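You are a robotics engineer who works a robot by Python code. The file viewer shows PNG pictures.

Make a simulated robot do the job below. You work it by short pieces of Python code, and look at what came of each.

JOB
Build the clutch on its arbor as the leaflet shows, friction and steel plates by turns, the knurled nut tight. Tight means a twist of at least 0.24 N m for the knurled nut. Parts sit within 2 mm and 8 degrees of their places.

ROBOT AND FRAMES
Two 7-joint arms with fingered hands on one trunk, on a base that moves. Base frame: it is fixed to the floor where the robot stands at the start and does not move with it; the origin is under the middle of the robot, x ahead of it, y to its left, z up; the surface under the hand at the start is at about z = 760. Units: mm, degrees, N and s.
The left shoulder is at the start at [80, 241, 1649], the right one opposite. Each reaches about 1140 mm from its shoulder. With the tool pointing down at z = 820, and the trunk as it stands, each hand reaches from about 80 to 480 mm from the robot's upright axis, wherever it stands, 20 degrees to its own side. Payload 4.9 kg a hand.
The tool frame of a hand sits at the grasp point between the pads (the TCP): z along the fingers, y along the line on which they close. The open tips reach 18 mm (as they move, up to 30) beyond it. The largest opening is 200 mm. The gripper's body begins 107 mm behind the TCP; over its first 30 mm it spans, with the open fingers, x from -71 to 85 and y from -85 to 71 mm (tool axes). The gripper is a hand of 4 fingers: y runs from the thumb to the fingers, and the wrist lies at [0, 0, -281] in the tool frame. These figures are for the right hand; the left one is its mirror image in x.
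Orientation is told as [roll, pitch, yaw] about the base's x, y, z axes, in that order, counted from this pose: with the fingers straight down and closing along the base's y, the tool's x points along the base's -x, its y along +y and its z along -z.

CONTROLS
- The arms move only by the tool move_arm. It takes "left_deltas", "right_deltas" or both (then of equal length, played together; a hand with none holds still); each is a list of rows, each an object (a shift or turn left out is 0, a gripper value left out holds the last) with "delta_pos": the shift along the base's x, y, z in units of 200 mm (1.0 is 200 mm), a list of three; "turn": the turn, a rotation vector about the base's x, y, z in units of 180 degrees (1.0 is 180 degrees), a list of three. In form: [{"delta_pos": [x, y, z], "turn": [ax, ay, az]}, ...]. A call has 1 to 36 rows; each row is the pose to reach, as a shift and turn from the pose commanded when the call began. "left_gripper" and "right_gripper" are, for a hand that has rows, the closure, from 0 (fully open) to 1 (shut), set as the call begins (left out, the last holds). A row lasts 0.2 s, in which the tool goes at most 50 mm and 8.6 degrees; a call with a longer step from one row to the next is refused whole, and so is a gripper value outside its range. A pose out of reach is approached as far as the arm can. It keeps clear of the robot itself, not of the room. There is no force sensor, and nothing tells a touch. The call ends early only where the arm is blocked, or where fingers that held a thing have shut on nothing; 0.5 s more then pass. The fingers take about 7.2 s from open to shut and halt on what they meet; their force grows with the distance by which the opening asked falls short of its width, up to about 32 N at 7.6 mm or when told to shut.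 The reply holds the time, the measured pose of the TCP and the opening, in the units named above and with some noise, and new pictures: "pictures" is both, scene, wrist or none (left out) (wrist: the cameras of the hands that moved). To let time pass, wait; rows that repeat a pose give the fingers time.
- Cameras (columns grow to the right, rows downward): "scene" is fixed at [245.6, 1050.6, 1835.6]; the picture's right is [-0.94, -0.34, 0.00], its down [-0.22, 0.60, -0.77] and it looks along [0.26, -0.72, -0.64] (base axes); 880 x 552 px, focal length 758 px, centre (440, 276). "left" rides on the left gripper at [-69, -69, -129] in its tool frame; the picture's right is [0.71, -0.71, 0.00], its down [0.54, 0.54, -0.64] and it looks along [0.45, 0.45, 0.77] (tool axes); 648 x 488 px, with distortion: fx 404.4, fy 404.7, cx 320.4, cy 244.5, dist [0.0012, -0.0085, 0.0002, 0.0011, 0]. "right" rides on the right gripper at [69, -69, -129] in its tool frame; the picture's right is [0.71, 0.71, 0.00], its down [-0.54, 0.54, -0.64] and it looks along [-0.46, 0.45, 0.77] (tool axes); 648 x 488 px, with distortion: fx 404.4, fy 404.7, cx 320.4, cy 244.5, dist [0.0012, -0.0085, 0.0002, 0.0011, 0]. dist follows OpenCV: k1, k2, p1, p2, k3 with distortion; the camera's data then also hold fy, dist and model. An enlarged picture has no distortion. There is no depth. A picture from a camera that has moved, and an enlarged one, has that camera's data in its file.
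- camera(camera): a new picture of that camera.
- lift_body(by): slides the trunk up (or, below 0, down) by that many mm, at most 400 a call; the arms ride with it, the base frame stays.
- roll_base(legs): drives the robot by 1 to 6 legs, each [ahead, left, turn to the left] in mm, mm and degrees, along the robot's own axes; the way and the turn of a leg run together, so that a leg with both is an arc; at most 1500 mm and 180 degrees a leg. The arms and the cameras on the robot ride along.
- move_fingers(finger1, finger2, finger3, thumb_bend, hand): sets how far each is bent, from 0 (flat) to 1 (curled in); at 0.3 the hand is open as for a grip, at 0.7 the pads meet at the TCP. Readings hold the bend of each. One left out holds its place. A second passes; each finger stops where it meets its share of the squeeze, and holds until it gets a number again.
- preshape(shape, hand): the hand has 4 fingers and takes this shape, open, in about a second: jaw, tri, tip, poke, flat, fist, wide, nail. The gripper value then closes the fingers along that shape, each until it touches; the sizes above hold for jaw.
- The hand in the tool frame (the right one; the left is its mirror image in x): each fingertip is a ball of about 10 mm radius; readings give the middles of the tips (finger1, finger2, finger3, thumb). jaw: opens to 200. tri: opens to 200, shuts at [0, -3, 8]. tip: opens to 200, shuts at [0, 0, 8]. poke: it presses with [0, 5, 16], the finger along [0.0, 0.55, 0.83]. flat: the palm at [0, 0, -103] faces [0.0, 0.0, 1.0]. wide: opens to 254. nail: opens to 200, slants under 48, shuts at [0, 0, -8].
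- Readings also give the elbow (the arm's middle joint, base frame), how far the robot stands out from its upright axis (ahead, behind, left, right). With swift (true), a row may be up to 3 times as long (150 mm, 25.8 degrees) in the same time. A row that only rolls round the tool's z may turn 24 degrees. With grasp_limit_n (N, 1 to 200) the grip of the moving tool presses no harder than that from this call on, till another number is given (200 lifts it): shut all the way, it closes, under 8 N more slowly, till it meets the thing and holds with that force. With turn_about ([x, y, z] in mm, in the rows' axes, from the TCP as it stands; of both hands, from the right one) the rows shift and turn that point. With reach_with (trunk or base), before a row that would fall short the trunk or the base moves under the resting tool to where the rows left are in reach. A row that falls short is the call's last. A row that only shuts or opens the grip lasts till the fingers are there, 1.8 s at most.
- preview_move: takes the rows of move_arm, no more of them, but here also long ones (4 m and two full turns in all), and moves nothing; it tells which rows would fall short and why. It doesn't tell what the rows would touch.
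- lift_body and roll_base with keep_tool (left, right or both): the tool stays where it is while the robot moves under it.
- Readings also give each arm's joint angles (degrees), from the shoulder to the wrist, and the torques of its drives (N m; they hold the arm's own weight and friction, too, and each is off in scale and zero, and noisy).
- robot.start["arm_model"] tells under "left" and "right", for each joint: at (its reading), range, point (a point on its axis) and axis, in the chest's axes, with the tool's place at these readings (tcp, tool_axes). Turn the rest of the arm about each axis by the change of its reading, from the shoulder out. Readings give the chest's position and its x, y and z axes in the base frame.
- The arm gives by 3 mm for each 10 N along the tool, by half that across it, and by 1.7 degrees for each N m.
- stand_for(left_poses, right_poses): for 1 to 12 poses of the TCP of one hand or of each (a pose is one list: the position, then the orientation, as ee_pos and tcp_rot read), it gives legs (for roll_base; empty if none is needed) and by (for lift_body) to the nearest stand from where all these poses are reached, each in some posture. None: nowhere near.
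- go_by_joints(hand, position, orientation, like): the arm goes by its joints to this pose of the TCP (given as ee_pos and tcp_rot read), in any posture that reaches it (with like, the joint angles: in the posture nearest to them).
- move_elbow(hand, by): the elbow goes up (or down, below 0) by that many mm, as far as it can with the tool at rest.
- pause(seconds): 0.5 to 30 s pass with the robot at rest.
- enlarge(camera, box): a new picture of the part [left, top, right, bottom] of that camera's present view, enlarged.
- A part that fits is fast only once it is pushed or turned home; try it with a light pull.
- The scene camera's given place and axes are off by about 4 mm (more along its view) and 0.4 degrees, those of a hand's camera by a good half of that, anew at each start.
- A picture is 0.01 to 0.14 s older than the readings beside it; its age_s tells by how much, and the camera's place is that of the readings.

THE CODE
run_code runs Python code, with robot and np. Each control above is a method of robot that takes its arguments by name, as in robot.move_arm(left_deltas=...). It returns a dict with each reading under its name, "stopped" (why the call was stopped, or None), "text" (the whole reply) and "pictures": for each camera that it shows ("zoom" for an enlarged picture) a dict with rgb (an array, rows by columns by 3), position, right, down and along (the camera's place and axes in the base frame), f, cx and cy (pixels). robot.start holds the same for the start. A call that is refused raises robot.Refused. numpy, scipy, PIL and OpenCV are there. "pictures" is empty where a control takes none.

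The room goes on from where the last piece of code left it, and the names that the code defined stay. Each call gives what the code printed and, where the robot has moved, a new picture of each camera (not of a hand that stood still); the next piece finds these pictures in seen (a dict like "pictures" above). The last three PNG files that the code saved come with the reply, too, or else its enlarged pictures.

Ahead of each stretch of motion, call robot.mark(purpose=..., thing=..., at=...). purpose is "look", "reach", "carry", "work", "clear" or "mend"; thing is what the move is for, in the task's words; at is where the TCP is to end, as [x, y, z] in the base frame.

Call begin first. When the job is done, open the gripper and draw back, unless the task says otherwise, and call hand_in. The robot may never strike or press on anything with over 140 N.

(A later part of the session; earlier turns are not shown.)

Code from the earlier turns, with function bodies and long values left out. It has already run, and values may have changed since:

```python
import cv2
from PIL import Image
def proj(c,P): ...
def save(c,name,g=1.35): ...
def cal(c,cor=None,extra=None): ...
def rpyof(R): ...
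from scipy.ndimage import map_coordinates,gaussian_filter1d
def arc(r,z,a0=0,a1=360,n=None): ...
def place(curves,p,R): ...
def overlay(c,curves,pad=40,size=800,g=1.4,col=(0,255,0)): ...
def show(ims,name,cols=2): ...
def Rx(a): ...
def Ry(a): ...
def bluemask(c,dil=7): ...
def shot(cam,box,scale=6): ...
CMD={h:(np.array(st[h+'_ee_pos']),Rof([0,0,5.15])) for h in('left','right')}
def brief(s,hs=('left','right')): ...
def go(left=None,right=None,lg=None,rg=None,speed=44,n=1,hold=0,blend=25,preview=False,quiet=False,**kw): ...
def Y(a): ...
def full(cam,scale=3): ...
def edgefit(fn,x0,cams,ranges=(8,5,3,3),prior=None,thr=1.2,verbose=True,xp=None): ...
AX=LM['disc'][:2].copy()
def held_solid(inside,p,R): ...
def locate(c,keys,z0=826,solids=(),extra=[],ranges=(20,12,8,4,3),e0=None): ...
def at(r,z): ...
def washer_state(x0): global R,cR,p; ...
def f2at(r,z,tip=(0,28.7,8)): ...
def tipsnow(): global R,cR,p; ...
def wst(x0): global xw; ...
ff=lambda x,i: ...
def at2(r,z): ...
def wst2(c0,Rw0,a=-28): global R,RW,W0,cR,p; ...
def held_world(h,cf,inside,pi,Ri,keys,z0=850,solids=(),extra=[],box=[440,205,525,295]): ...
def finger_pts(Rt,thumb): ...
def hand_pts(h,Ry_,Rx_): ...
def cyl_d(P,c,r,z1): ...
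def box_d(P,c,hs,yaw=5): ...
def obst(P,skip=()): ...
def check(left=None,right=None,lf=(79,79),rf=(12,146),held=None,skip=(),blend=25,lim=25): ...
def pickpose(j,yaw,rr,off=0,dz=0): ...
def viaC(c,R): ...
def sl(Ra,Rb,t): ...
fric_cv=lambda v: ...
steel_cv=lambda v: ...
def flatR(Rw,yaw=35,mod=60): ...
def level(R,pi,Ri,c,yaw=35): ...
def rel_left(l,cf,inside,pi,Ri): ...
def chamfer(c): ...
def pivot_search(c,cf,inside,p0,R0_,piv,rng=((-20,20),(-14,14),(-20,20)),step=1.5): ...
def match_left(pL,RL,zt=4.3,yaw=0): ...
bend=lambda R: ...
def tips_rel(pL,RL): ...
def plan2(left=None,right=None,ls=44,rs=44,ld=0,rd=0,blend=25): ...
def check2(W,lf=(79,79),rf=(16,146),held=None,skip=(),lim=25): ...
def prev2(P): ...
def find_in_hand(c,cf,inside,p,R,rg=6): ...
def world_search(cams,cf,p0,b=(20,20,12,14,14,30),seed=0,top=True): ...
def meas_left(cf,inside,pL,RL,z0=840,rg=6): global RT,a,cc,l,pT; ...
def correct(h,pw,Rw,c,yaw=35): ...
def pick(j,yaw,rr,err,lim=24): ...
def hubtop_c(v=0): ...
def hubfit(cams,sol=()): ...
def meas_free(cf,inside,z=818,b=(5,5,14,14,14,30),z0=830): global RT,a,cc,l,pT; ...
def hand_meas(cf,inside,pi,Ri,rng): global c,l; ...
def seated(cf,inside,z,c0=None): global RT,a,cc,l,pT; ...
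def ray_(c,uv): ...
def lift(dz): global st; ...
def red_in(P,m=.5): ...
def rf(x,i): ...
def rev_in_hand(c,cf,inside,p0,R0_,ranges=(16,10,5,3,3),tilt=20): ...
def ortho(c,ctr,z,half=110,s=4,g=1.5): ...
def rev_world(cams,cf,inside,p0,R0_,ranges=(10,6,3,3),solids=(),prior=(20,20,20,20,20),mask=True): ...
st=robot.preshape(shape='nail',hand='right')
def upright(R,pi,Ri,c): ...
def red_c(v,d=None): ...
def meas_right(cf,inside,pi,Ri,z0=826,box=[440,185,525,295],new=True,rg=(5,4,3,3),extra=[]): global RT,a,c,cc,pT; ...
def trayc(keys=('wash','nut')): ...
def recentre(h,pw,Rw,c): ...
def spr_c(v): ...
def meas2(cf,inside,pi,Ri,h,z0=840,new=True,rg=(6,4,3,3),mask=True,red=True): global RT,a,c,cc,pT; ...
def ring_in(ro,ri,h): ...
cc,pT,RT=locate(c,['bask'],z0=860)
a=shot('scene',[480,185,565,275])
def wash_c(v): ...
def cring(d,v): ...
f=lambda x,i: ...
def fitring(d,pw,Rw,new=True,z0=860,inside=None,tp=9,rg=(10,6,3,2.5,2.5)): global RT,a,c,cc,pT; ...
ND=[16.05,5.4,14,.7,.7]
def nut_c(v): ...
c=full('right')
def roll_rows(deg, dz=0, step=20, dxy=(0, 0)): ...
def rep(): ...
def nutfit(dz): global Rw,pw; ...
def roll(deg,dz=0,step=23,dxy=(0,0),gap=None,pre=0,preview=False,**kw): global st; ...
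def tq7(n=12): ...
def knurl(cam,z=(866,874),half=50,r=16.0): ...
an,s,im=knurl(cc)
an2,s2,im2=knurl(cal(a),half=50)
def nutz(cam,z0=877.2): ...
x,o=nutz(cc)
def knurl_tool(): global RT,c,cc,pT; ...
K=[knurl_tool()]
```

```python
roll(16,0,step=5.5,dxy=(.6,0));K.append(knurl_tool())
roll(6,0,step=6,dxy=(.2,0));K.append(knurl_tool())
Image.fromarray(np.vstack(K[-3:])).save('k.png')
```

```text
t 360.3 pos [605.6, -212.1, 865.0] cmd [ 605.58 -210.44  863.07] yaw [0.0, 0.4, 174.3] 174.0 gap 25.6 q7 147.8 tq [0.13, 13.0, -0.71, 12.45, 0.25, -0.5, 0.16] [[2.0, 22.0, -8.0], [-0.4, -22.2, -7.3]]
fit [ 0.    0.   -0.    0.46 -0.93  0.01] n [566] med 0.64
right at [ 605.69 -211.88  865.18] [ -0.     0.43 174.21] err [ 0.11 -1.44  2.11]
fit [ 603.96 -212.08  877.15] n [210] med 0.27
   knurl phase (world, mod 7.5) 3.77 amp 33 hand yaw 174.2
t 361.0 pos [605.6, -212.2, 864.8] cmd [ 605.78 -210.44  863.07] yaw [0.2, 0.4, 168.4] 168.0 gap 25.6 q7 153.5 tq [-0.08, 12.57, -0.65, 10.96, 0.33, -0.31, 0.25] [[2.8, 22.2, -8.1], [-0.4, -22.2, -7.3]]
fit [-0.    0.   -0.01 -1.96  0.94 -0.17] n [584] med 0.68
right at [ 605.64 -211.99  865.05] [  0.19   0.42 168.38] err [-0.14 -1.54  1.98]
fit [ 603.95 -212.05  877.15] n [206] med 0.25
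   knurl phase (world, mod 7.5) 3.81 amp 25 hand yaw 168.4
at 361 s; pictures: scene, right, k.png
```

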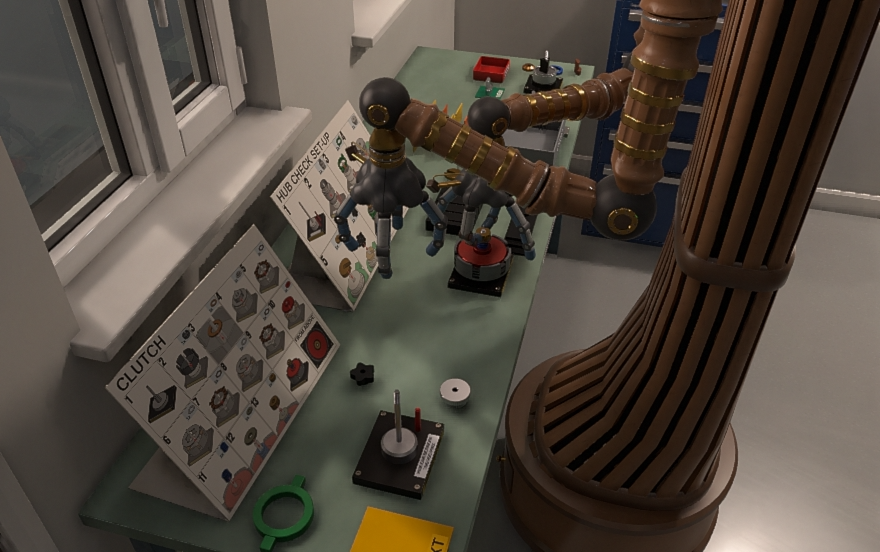

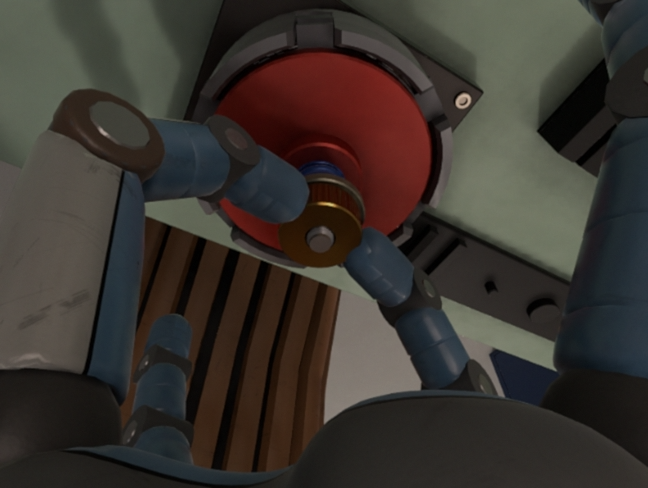

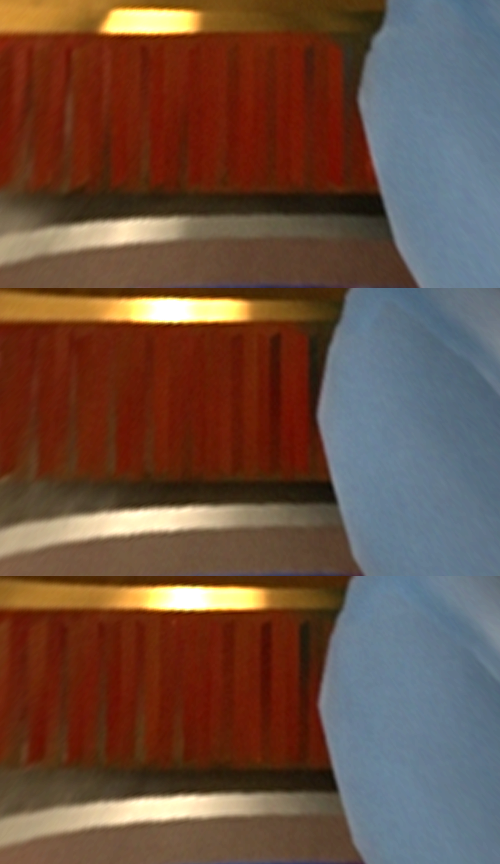

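```python
print(st['left_bend'],st['left_fingertips'])
roll(0,gap=44)
st=robot.preshape(shape='jaw',hand='right');brief(st,['right'])
st=robot.move_fingers(finger1=.53,finger2=.53,finger3=.53,thumb_bend=.53,hand='right');brief(st,['right'])
```

```text
[0.45, 0.46, 0.45, 0.45] [[-70.7, 0.4, 7.5], [0.7, 71.2, 8.0], [70.5, 0.0, 8.2], [0.0, -71.7, 8.2]]
t 362.5 pos [605.0, -211.5, 864.2] cmd [ 605.78 -210.44  863.07] yaw [0.0, 0.4, 168.0] 168.0 gap 46.4 q7 154.2 tq [0.44, 13.88, 0.27, 12.74, -0.15, 0.11, -0.02] [[0.2, 31.7, -8.3], [0.4, -31.6, -8.4]]
t 363.4 stopped None chest [238.0, -301.9, 1588.8]
right pos [605.1, -211.5, 864.2] cmd [ 605.78 -210.44  863.07] rot [0.0, 0.4, 168.0] gap 194.3 
   tips [[111.4, 0.3, 7.5], [0.0, 107.1, 10.1], [-110.7, 0.4, 8.1], [1.0, -107.7, 10.0]] bend [0.29, 0.31, 0.29, 0.31] 
   q [-62.7, -5.0, 15.9, 101.2, 1.0, -96.3, 154.2] tq [0.58, 13.75, 0.25, 12.5, -0.24, 0.1, -0.08] elbow [344.4, -538.2, 1140.3]
t 364.6 stopped None chest [238.0, -301.9, 1588.8]
right pos [605.0, -211.5, 864.3] cmd [ 605.78 -210.44  863.07] rot [0.0, 0.4, 168.0] gap 75.7 
   tips [[65.8, 0.2, 14.3], [-0.1, 65.5, 13.9], [-65.9, 0.2, 13.5], [-0.5, -62.1, 11.1]] bend [0.47, 0.47, 0.47, 0.53] 
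   q [-62.7, -5.0, 15.9, 101.2, 1.0, -96.3, 154.2] tq [-0.02, 13.87, -0.04, 12.59, -0.15, 0.09, -0.04] elbow [344.4, -538.2, 1140.3]
at 365 s; pictures: scene, right
```

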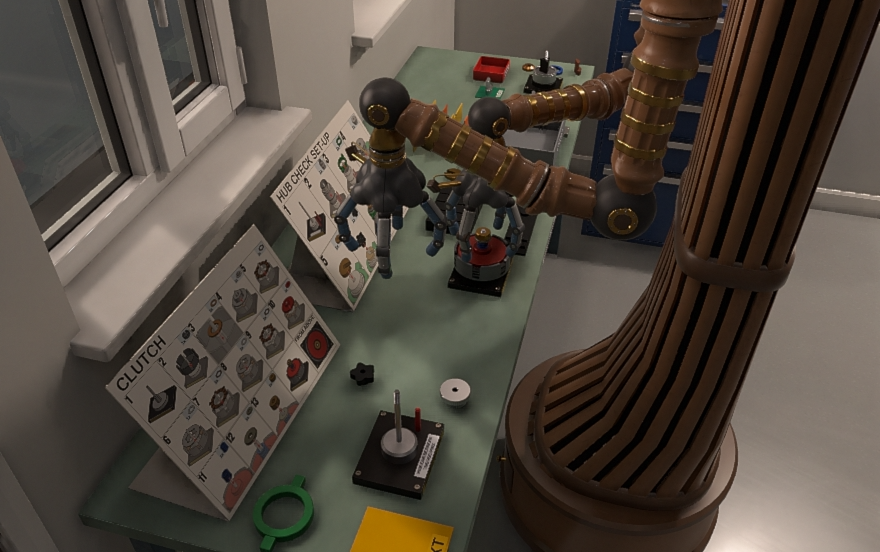

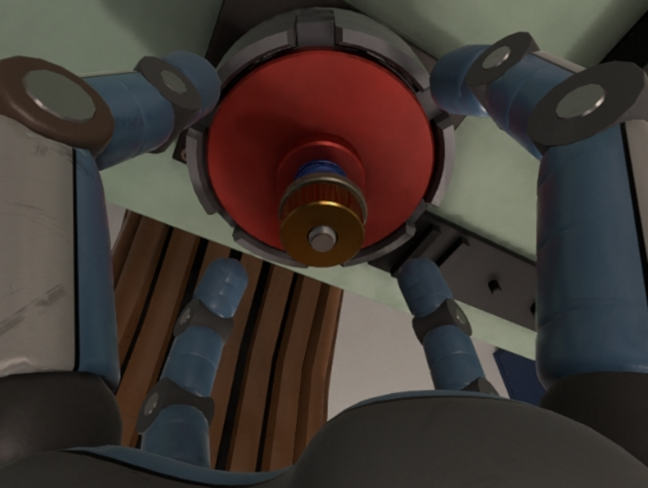

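```python
go(right=[((604.9,-210.9,878.2),Ry(-.3)@Rx(-.2)@Y(-125))],rg=42)
c=full('right');cc,pT,RT=locate(c,['bask'],z0=879,solids=[held_solid(ring_in(18,0,20),np.array([*AX,877.3]),np.eye(3))])
x,o=nutz(cc);print(RT.T@(x-pT));a=shot('scene',[440,185,525,275]);save(a,'b.png')
```

```text
t 367.2 stopped None chest [238.0, -301.9, 1588.7]
right pos [603.9, -212.1, 879.9] cmd [ 604.9 -210.9  878.2] rot [0.4, 0.1, -125.0] gap 42.0 
   tips [[30.9, 0.0, 8.0], [0.5, 32.0, 8.9], [-31.1, 0.6, 7.8], [0.2, -30.6, 7.8]] bend [0.61, 0.61, 0.61, 0.61] 
   q [-68.7, -5.2, 21.3, 103.4, 1.5, -98.3, 87.8] tq [0.4, 12.83, -0.29, 12.94, -0.1, -0.01, -0.05] elbow [347.7, -541.5, 1142.4]
["right joints allow a turn about the tool's z of: [80.0, -260.0]"]
fit [ 0.   -0.    0.01 -0.47 -1.32 -0.81] n [508] med 0.59
right at [ 603.81 -212.15  879.71] [   0.34    0.08 -125.04] err [-1.09 -1.25  1.51]
fit [ 603.9  -212.    877.37] n [252] med 0.45
[ 0.17 -0.03  2.34]
at 367 s; pictures: scene, right, b.png
```

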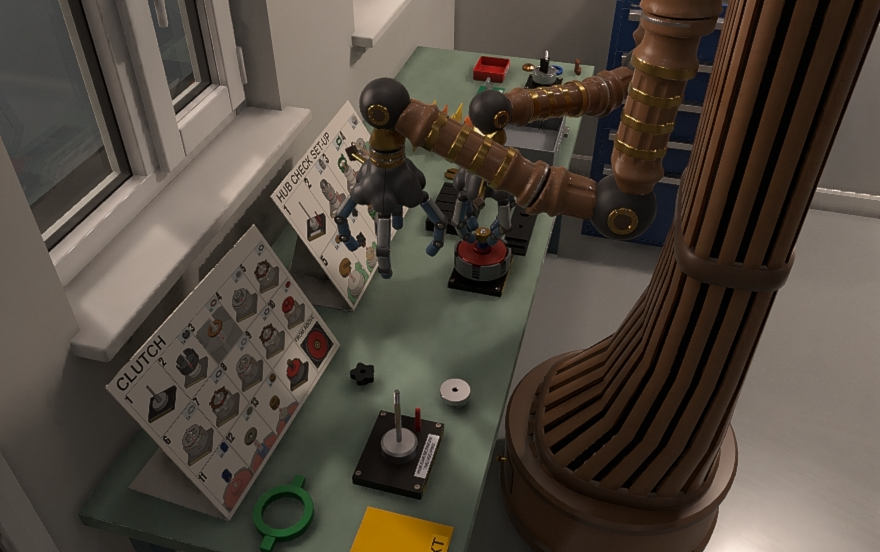

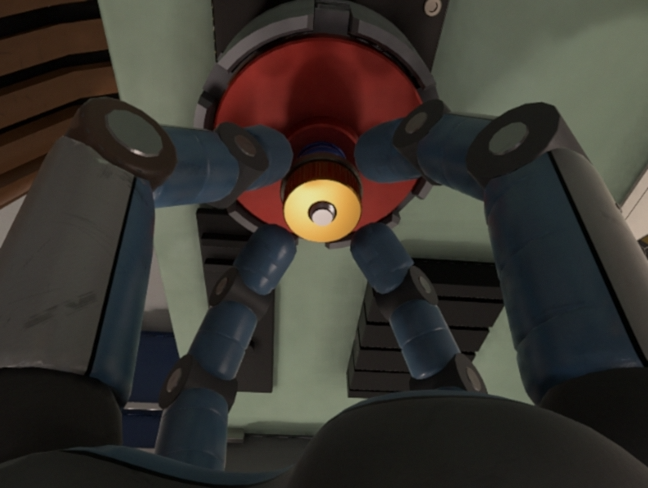

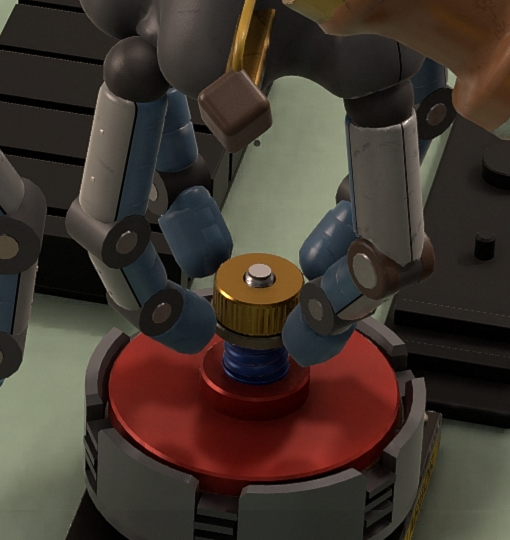

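```python
def knurl_scene():
    global a
    a=shot('scene',[460,215,505,260]);an,s,im=knurl(cal(a),half=32);S=s-gaussian_filter1d(s,25)
    F=np.sum(S*np.hanning(len(S))*np.exp(1j*48*np.radians(an)));x,o=nutz(cal(a));print('   knurl phase',round(np.degrees(np.angle(F))/48%7.5,2),'amp',round(abs(F)));return im
K=[knurl_scene()]
roll(0,gap=0);K.append(knurl_scene());print(st['right_fingertips'])
for k in range(4):
    roll(7,0,step=7);K.append(knurl_scene())
    if st['right_joint torques'][6]>0.40: break
print(st['right_fingertips'])
Image.fromarray(np.hstack(K)).save('k.png')
```

```text
fit [ 603.92 -212.    877.16] n [239] med 0.25
   knurl phase 4.42 amp 249
t 369.0 pos [603.6, -212.0, 879.3] cmd [ 604.9 -210.9  878.2] yaw [0.5, 0.1, -125.2] -125.0 gap 26.3 q7 88.1 tq [1.65, 13.85, 0.75, 14.5, -0.31, -0.14, -0.04] [[-0.4, 23.0, 7.7], [0.6, -22.4, 7.5]]
fit [ 603.96 -211.99  877.17] n [170] med 0.26
   knurl phase 3.63 amp 166
[[21.4, 0.0, 8.5], [-0.4, 23.0, 7.7], [-22.0, 0.2, 6.4], [0.6, -22.4, 7.5]]
t 369.6 pos [603.9, -212.5, 879.1] cmd [ 604.9 -210.9  878.2] yaw [0.7, 0.4, -131.7] -132.0 gap 26.4 q7 94.8 tq [0.54, 17.04, 0.23, 15.63, -0.29, 0.55, 0.04] [[3.3, 23.1, 8.2], [0.2, -21.5, 6.9]]
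fit [ 603.92 -211.99  877.17] n [154] med 0.24
   knurl phase 2.8 amp 180
t 370.2 pos [603.4, -212.5, 879.0] cmd [ 604.9 -210.9  878.2] yaw [0.8, 0.3, -138.6] -139.0 gap 26.4 q7 101.7 tq [0.54, 16.98, 0.54, 14.97, -0.08, 0.66, 0.12] [[5.3, 22.0, 8.4], [0.2, -21.5, 6.9]]
fit [ 603.87 -212.    877.13] n [148] med 0.24
   knurl phase 2.66 amp 242
t 370.9 pos [603.6, -212.4, 879.0] cmd [ 604.9 -210.9  878.2] yaw [0.7, 0.5, -145.1] -146.0 gap 26.6 q7 108.1 tq [1.37, 14.99, 0.66, 14.75, -0.31, 0.14, 0.19] [[3.5, 21.8, 7.6], [0.2, -21.5, 6.9]]
fit [ 603.83 -212.06  877.02] n [172] med 0.24
   knurl phase 2.21 amp 78
t 371.6 pos [603.7, -212.3, 879.2] cmd [ 604.9 -210.9  878.2] yaw [0.7, 0.4, -152.3] -153.0 gap 26.3 q7 115.2 tq [1.7, 15.41, 0.91, 15.38, -0.43, -0.04, 0.22] [[3.2, 22.1, 8.4], [0.0, -21.8, 6.3]]
fit [ 603.69 -212.19  876.93] n [164] med 0.57
   knurl phase 1.25 amp 102
[[22.0, -2.0, 8.1], [3.2, 22.1, 8.4], [-20.5, 2.4, 7.9], [0.0, -21.8, 6.3]]
at 372 s; pictures: scene, right, k.png
```

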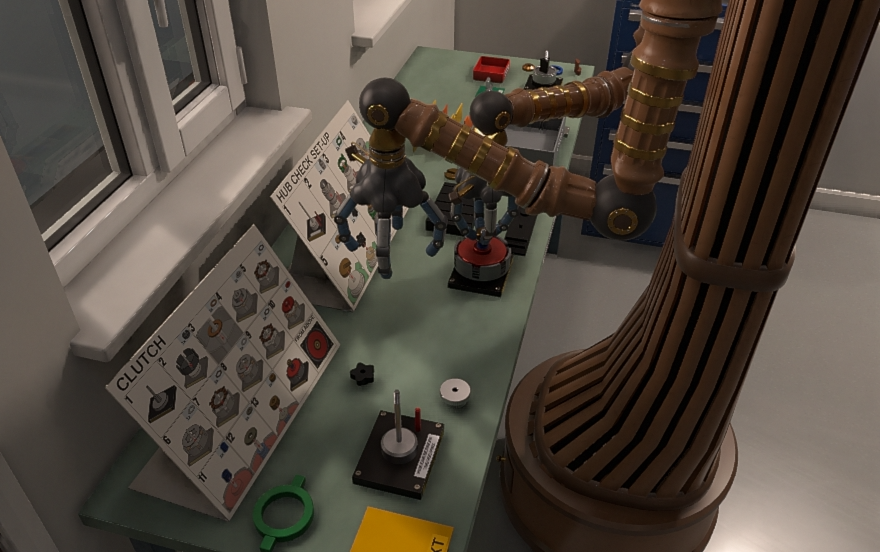

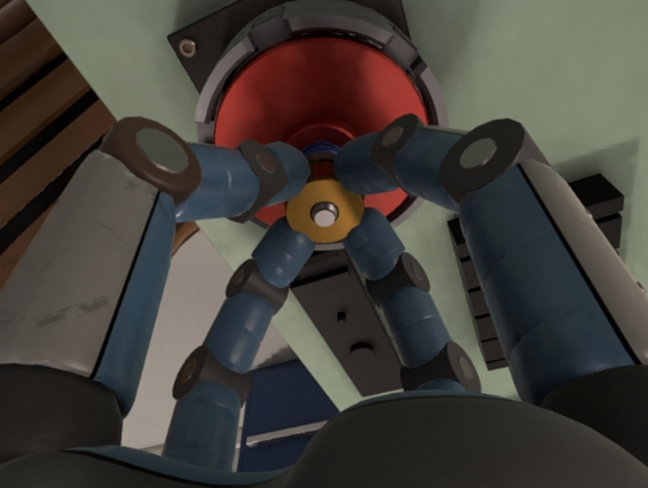

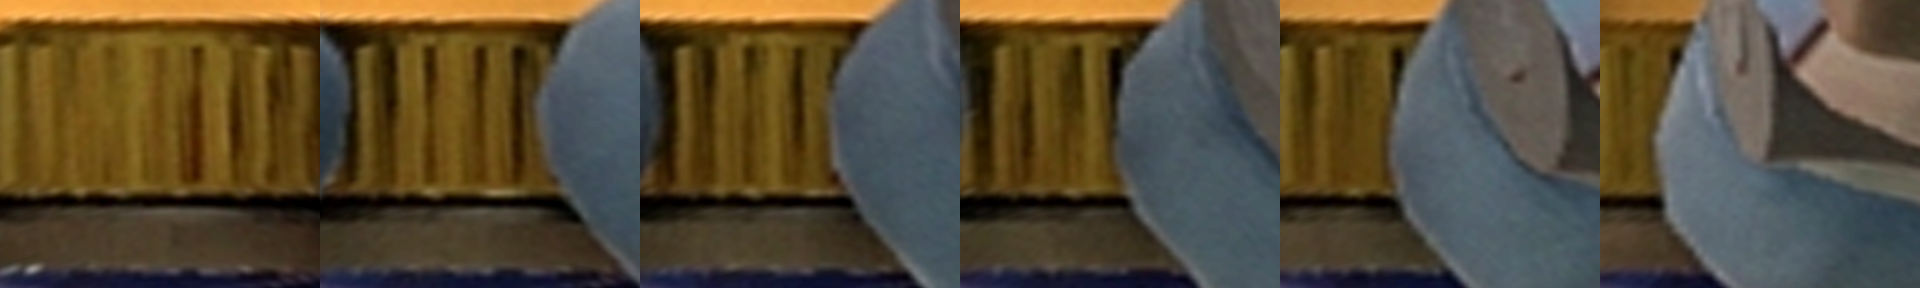

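```python
for k in range(4):
    roll(11,0,step=5.5);K.append(knurl_scene())
    if st['right_joint torques'][6]>0.40: break
print(st['right_fingertips'])
Image.fromarray(np.hstack(K[-5:])).save('k.png');save(a,'b.png')
```

```text
t 372.5 pos [604.1, -212.2, 879.1] cmd [ 604.9 -210.9  878.2] yaw [0.7, 0.4, -163.2] -164.0 gap 26.3 q7 125.8 tq [2.14, 15.35, 0.67, 14.79, -0.57, -0.41, 0.36] [[2.3, 22.0, 7.9], [0.0, -21.8, 6.3]]
fit [ 602.98 -207.18  879.49] n [148] med 0.59
   knurl phase 4.17 amp 141
t 373.4 pos [604.0, -212.1, 878.9] cmd [ 604.9 -210.9  878.2] yaw [0.3, 0.3, -173.7] -175.0 gap 26.2 q7 136.1 tq [1.11, 16.63, 0.97, 15.61, -0.49, -0.23, 0.39] [[1.9, 21.7, 8.0], [0.0, -21.8, 6.3]]
fit [ 604.24 -212.53  876.38] n [174] med 0.55
   knurl phase 2.67 amp 26
t 374.3 pos [604.1, -212.5, 879.0] cmd [ 604.9 -210.9  878.2] yaw [0.3, 0.6, 174.8] 174.0 gap 26.2 q7 147.5 tq [1.62, 16.42, 0.63, 14.89, -0.16, -0.58, 0.42] [[0.4, 20.9, 7.6], [0.0, -21.8, 6.3]]
fit [ 603.88 -212.12  876.87] n [209] med 0.27
   knurl phase 1.05 amp 85
[[20.8, 1.1, 7.8], [0.4, 20.9, 7.6], [-21.6, 0.0, 7.2], [0.0, -21.8, 6.3]]
at 374 s; pictures: scene, right, k.png, b.png
```

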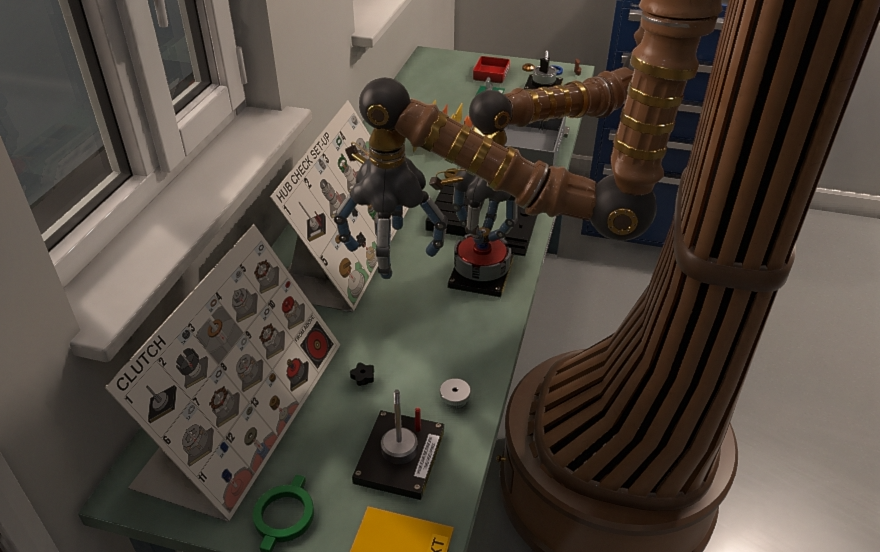

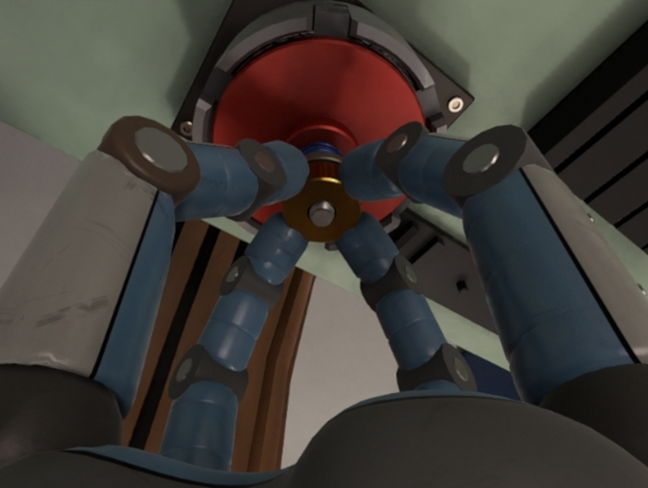

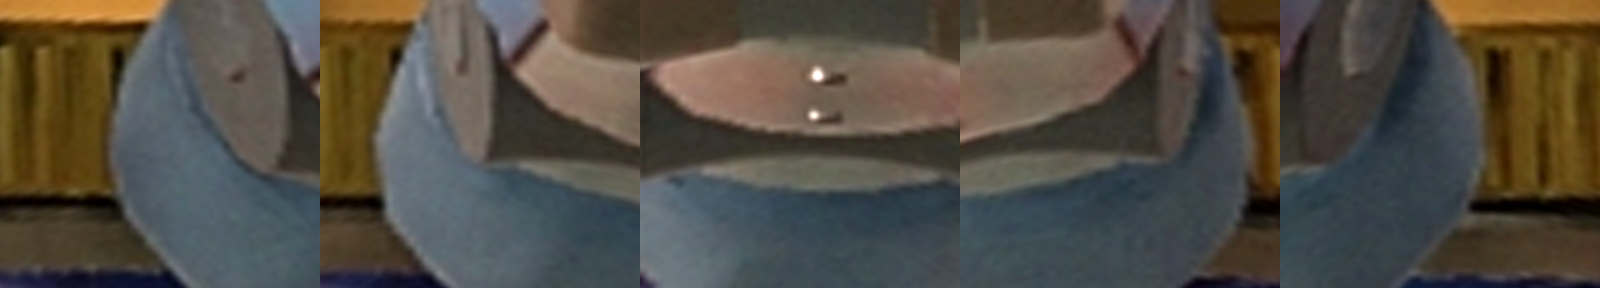

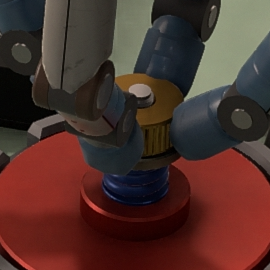

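```python
robot.mark(purpose='clear',thing='knurled nut',at=[585,-320,1010])
roll(0,gap=56)
p,R=CMD['right']
go(right=[(p+[0,0,55],R),((585,-320,1010),Y(-170))],rg=90,speed=36)
c=full('right');a=shot('scene',[440,210,525,300]);save(c,'c.png');Image.fromarray(cv2.resize(np.clip(a['rgb']*1.5,0,255).astype(np.uint8),None,fx=2,fy=2,interpolation=cv2.INTER_CUBIC)).save('b.png')
x,o=nutz(cal(a))
cc,pT,RT=locate(c,['bask'],z0=879,solids=[held_solid(ring_in(18,0,40),np.array([*AX,877.3]),np.eye(3))])
def stack(v):
    return [q+[*AX,0] for q in (arc(15.35,877,0,360,50),arc(16.05,863.7,v-80,v+80,24),arc(18.05,863.1,v-90,v+90,24),arc(18.05,859,v-80,v+80,24),arc(12.19,838.8,v-60,v+60,20),arc(19.4,838.6,v-100,v+100,30),arc(4,880.7,0,360,16))]
show([overlay(t,stack(np.degrees(np.arctan2(*(t['position'][:2]-AX)[::-1]))),size=900,g=1.7,pad=60) for t in (cc,cal(a))],'a.png')
```

```text
t 376.3 pos [604.8, -211.8, 881.0] cmd [ 604.9 -210.9  878.2] yaw [0.4, 0.6, 174.0] 174.0 gap 54.6 q7 148.5 tq [1.08, 13.3, -0.09, 12.55, -0.18, 0.18, -0.06] [[-0.5, 38.3, 9.0], [-0.4, -36.9, 7.2]]
t 378.3 stopped None chest [237.2, -301.6, 1590.2]
right pos [584.6, -323.0, 1012.7] cmd [ 585. -320. 1010.] rot [0.3, 0.4, -170.2] gap 88.8 
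   tips [[54.9, -0.6, 8.4], [-0.1, 54.5, 8.6], [-53.8, -0.1, 7.5], [0.8, -55.6, 7.2]] bend [0.52, 0.52, 0.52, 0.52] 
   q [-84.1, -18.2, 38.8, 130.0, 11.8, -115.0, 137.0] tq [0.36, 3.08, 1.46, 12.11, -0.09, 0.04, -0.05] elbow [359.2, -645.0, 1154.5]
["right joints allow a turn about the tool's z of: [40.0, -320.0]"]
fit [ 603.87 -212.02  877.03] n [252] med 0.26
fit [ 0.   -0.   -0.   -1.73 -1.4  -3.02] n [61] med 0.33
right at [ 582.67 -322.46 1009.48] [   0.25    0.42 -170.22] err [-2.33 -2.46 -0.52]
at 378 s; pictures: scene, right, c.png, b.png, a.png
```

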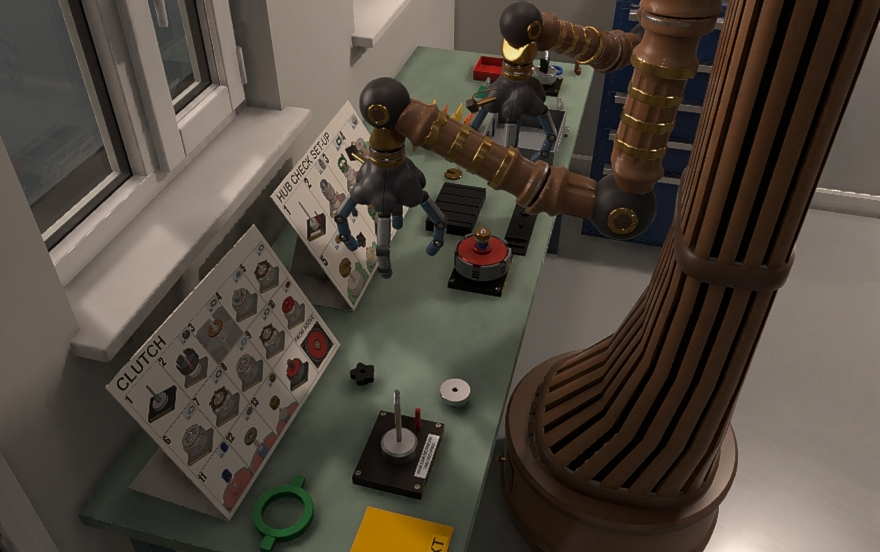

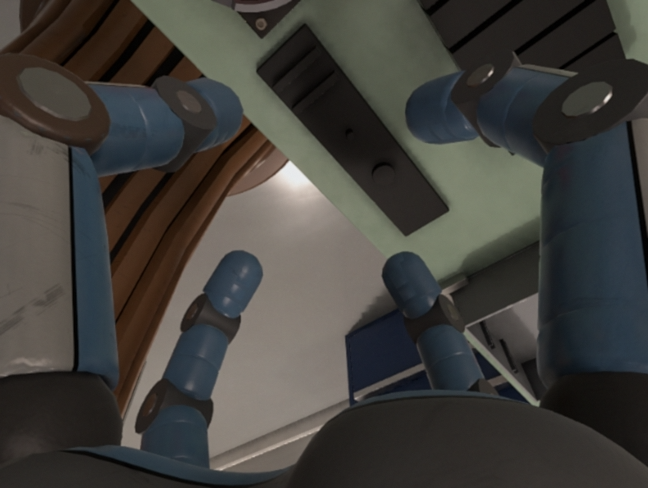

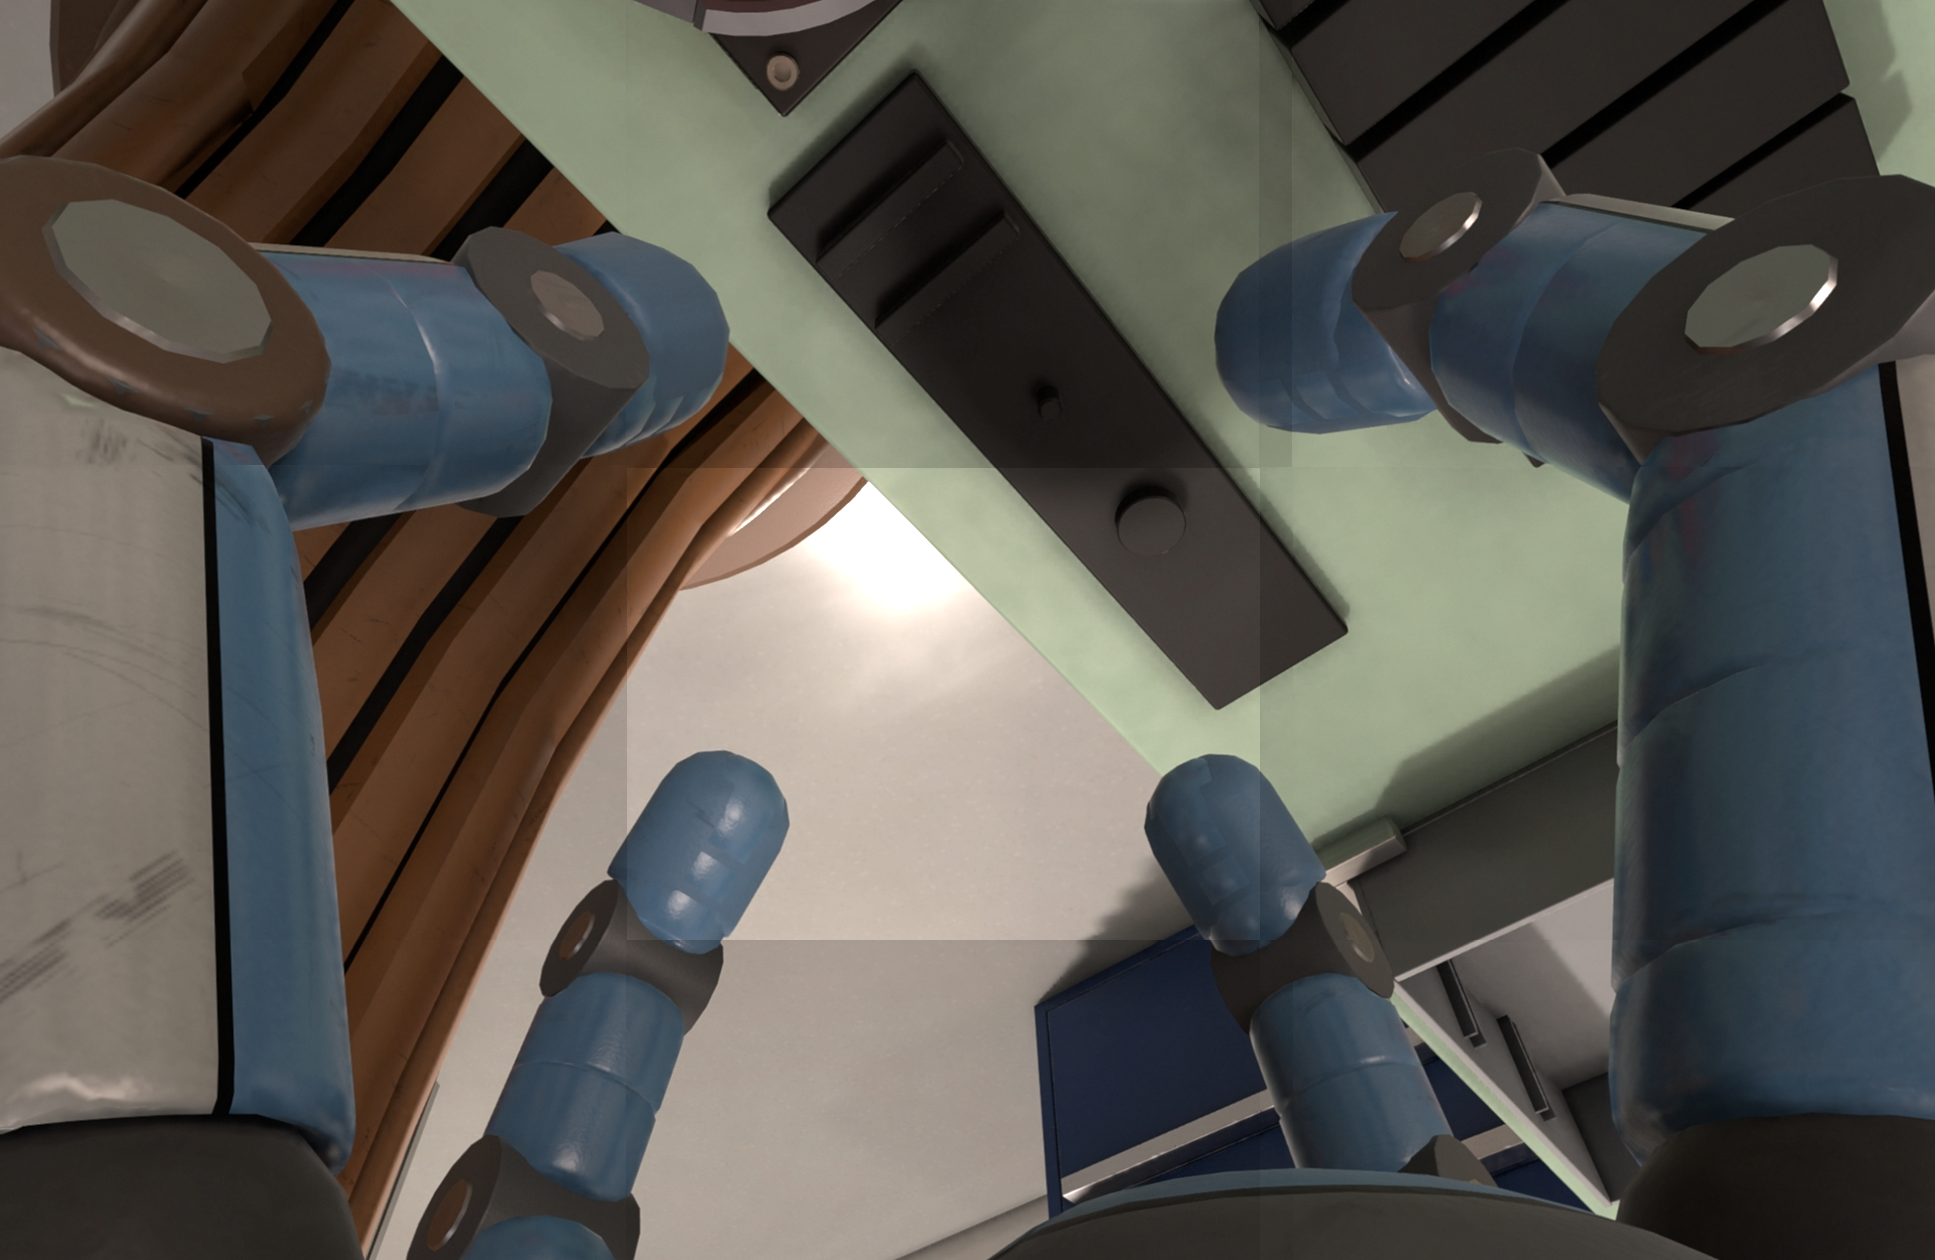

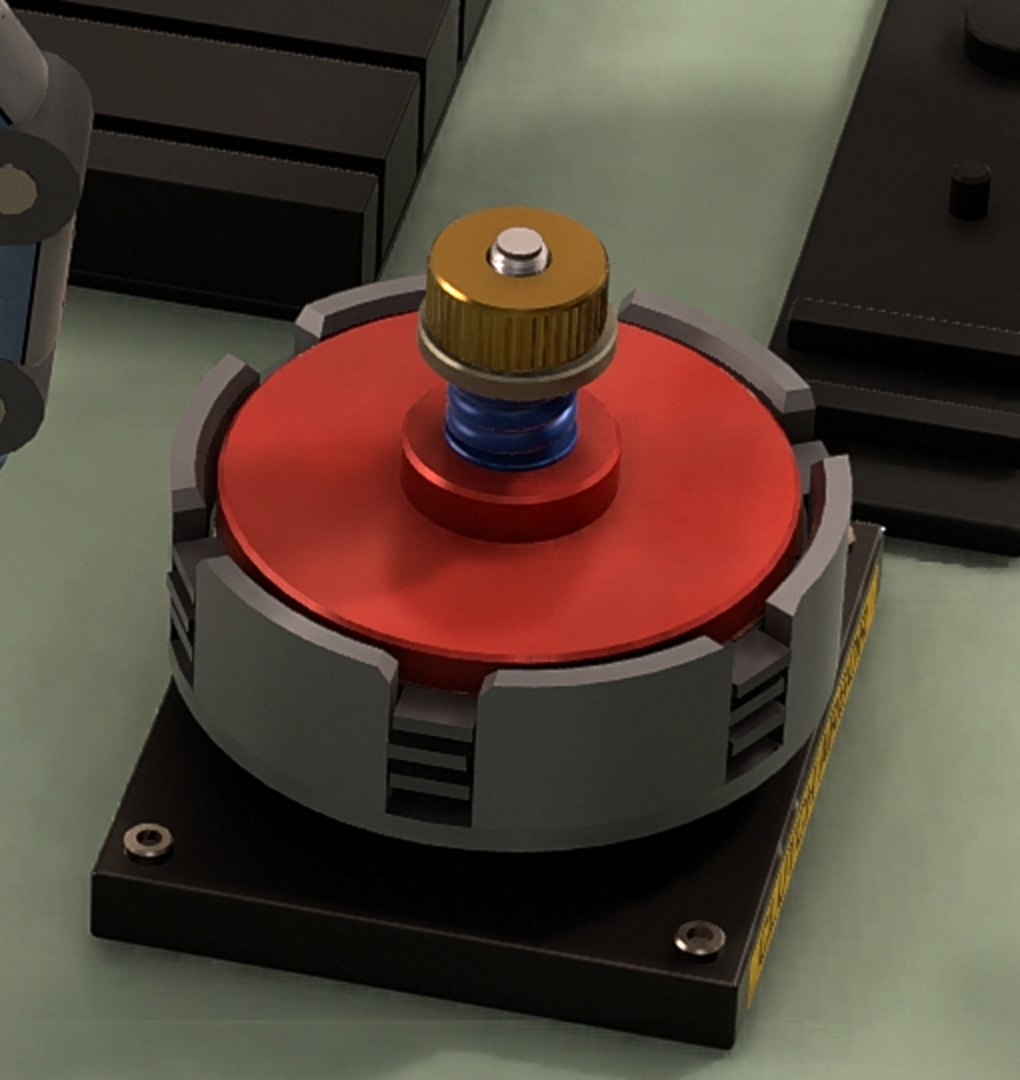

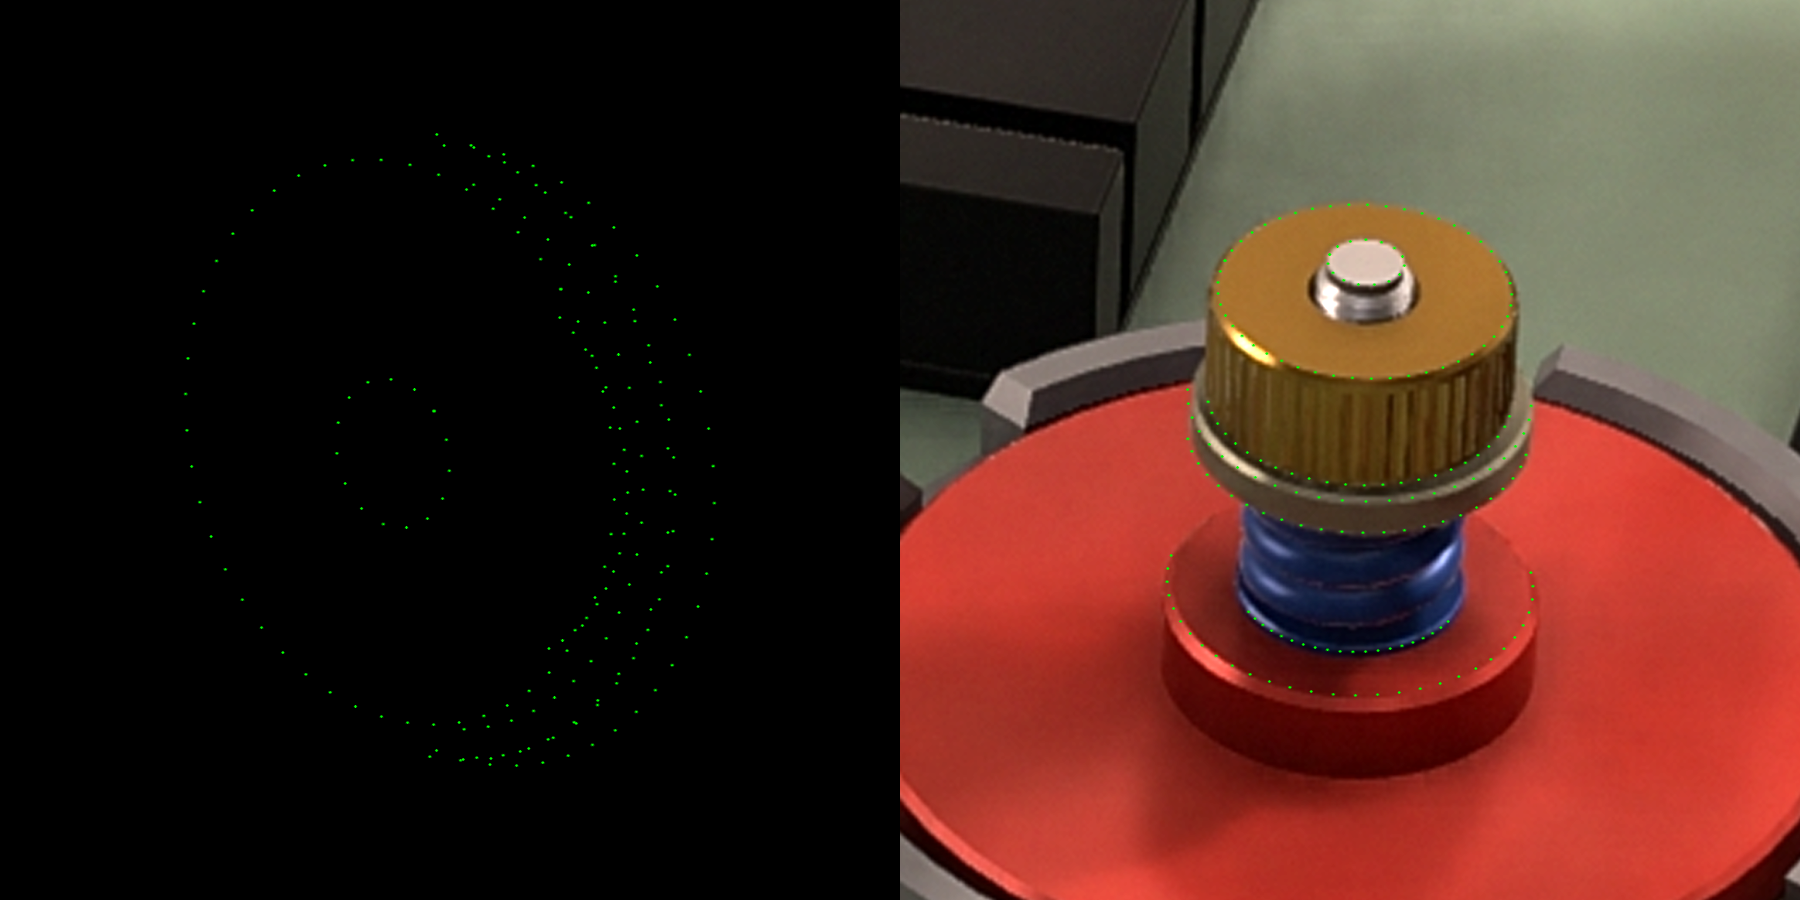

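```python
s0=robot.start['pictures']['scene']['rgb'];s1=robot.camera(camera='scene')['pictures']['scene']['rgb']
f=lambda s:cv2.resize(np.clip(s[30:552,220:620]*1.4,0,255).astype(np.uint8),None,fx=2.3,fy=2.3,interpolation=cv2.INTER_CUBIC)
Image.fromarray(np.hstack([f(s0),f(s1)])).save('cmp.png')
```

```text
at 378 s; pictures: cmp.png
```

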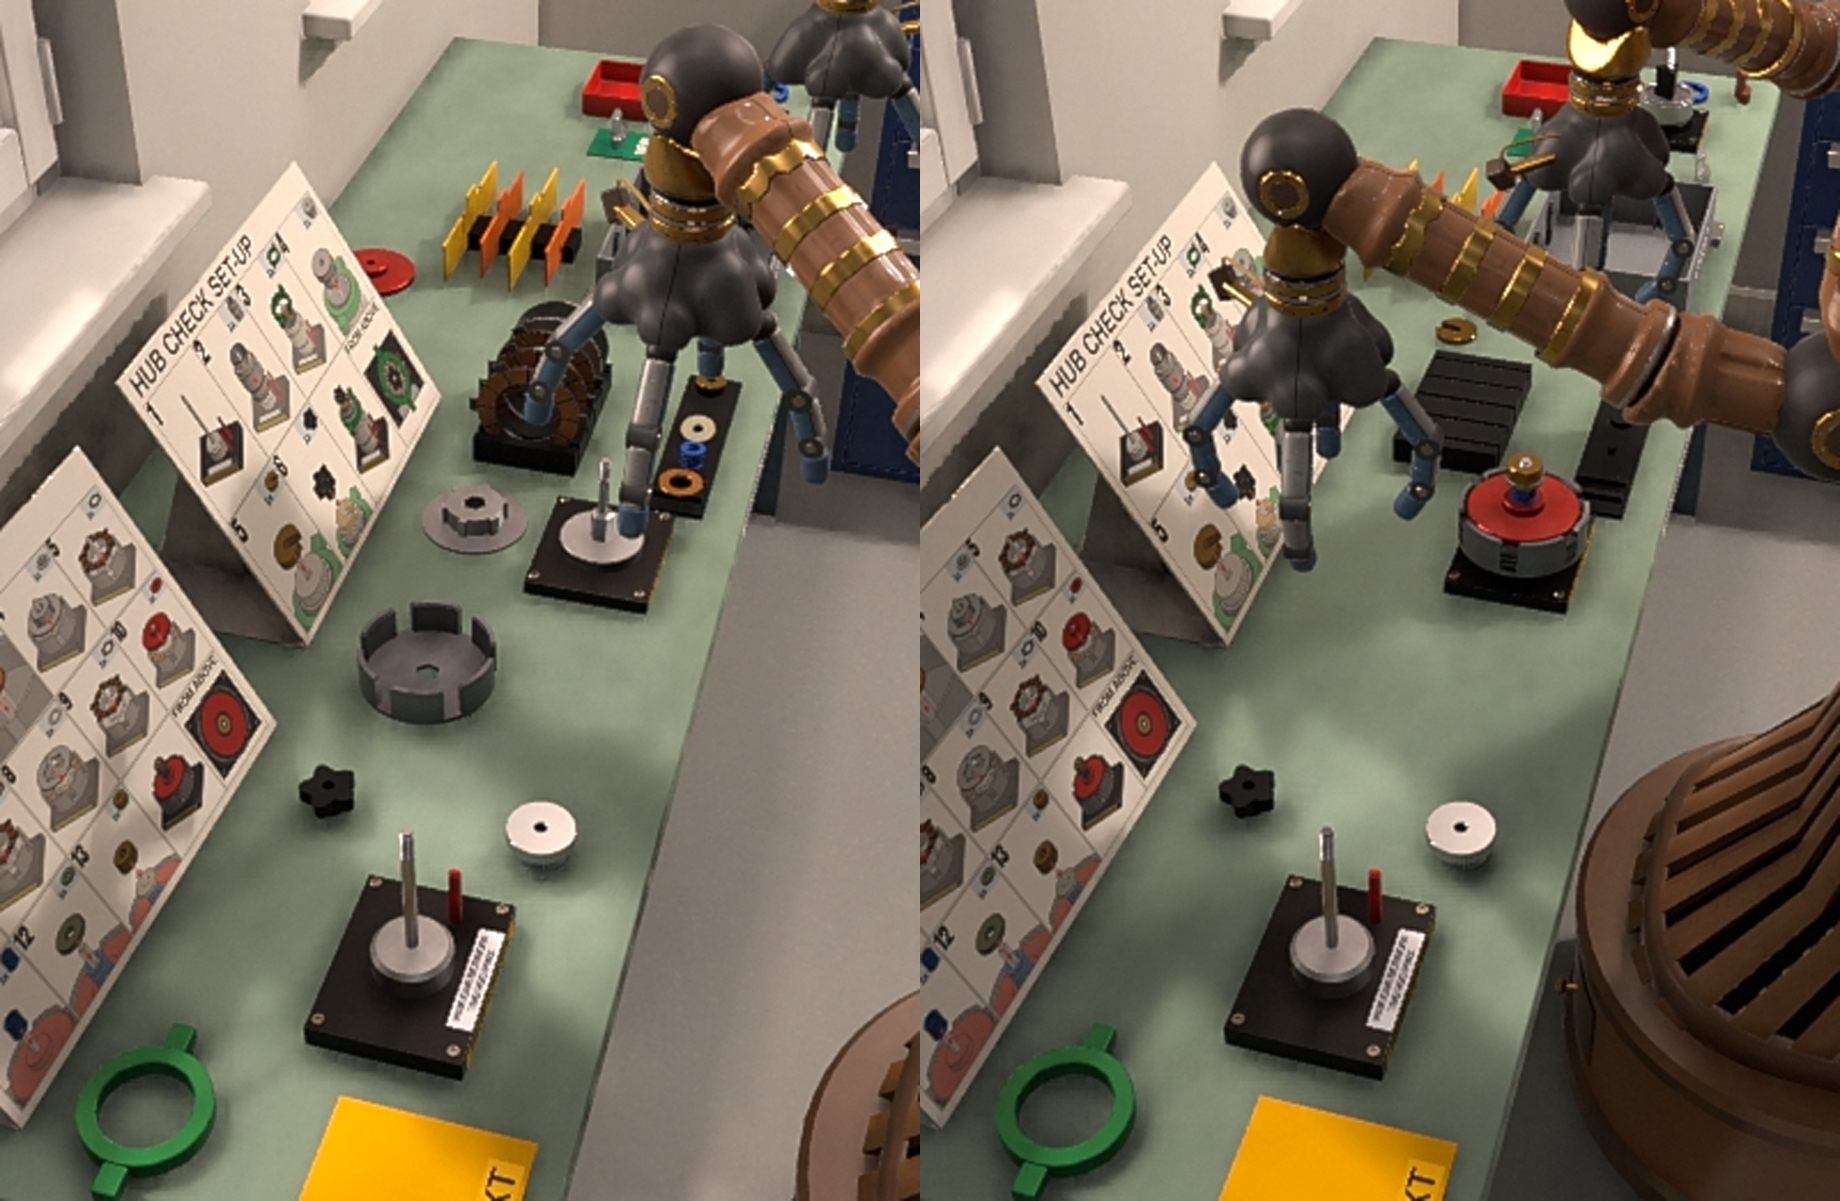

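Request:
hand_in()

```text
Handed in.
```

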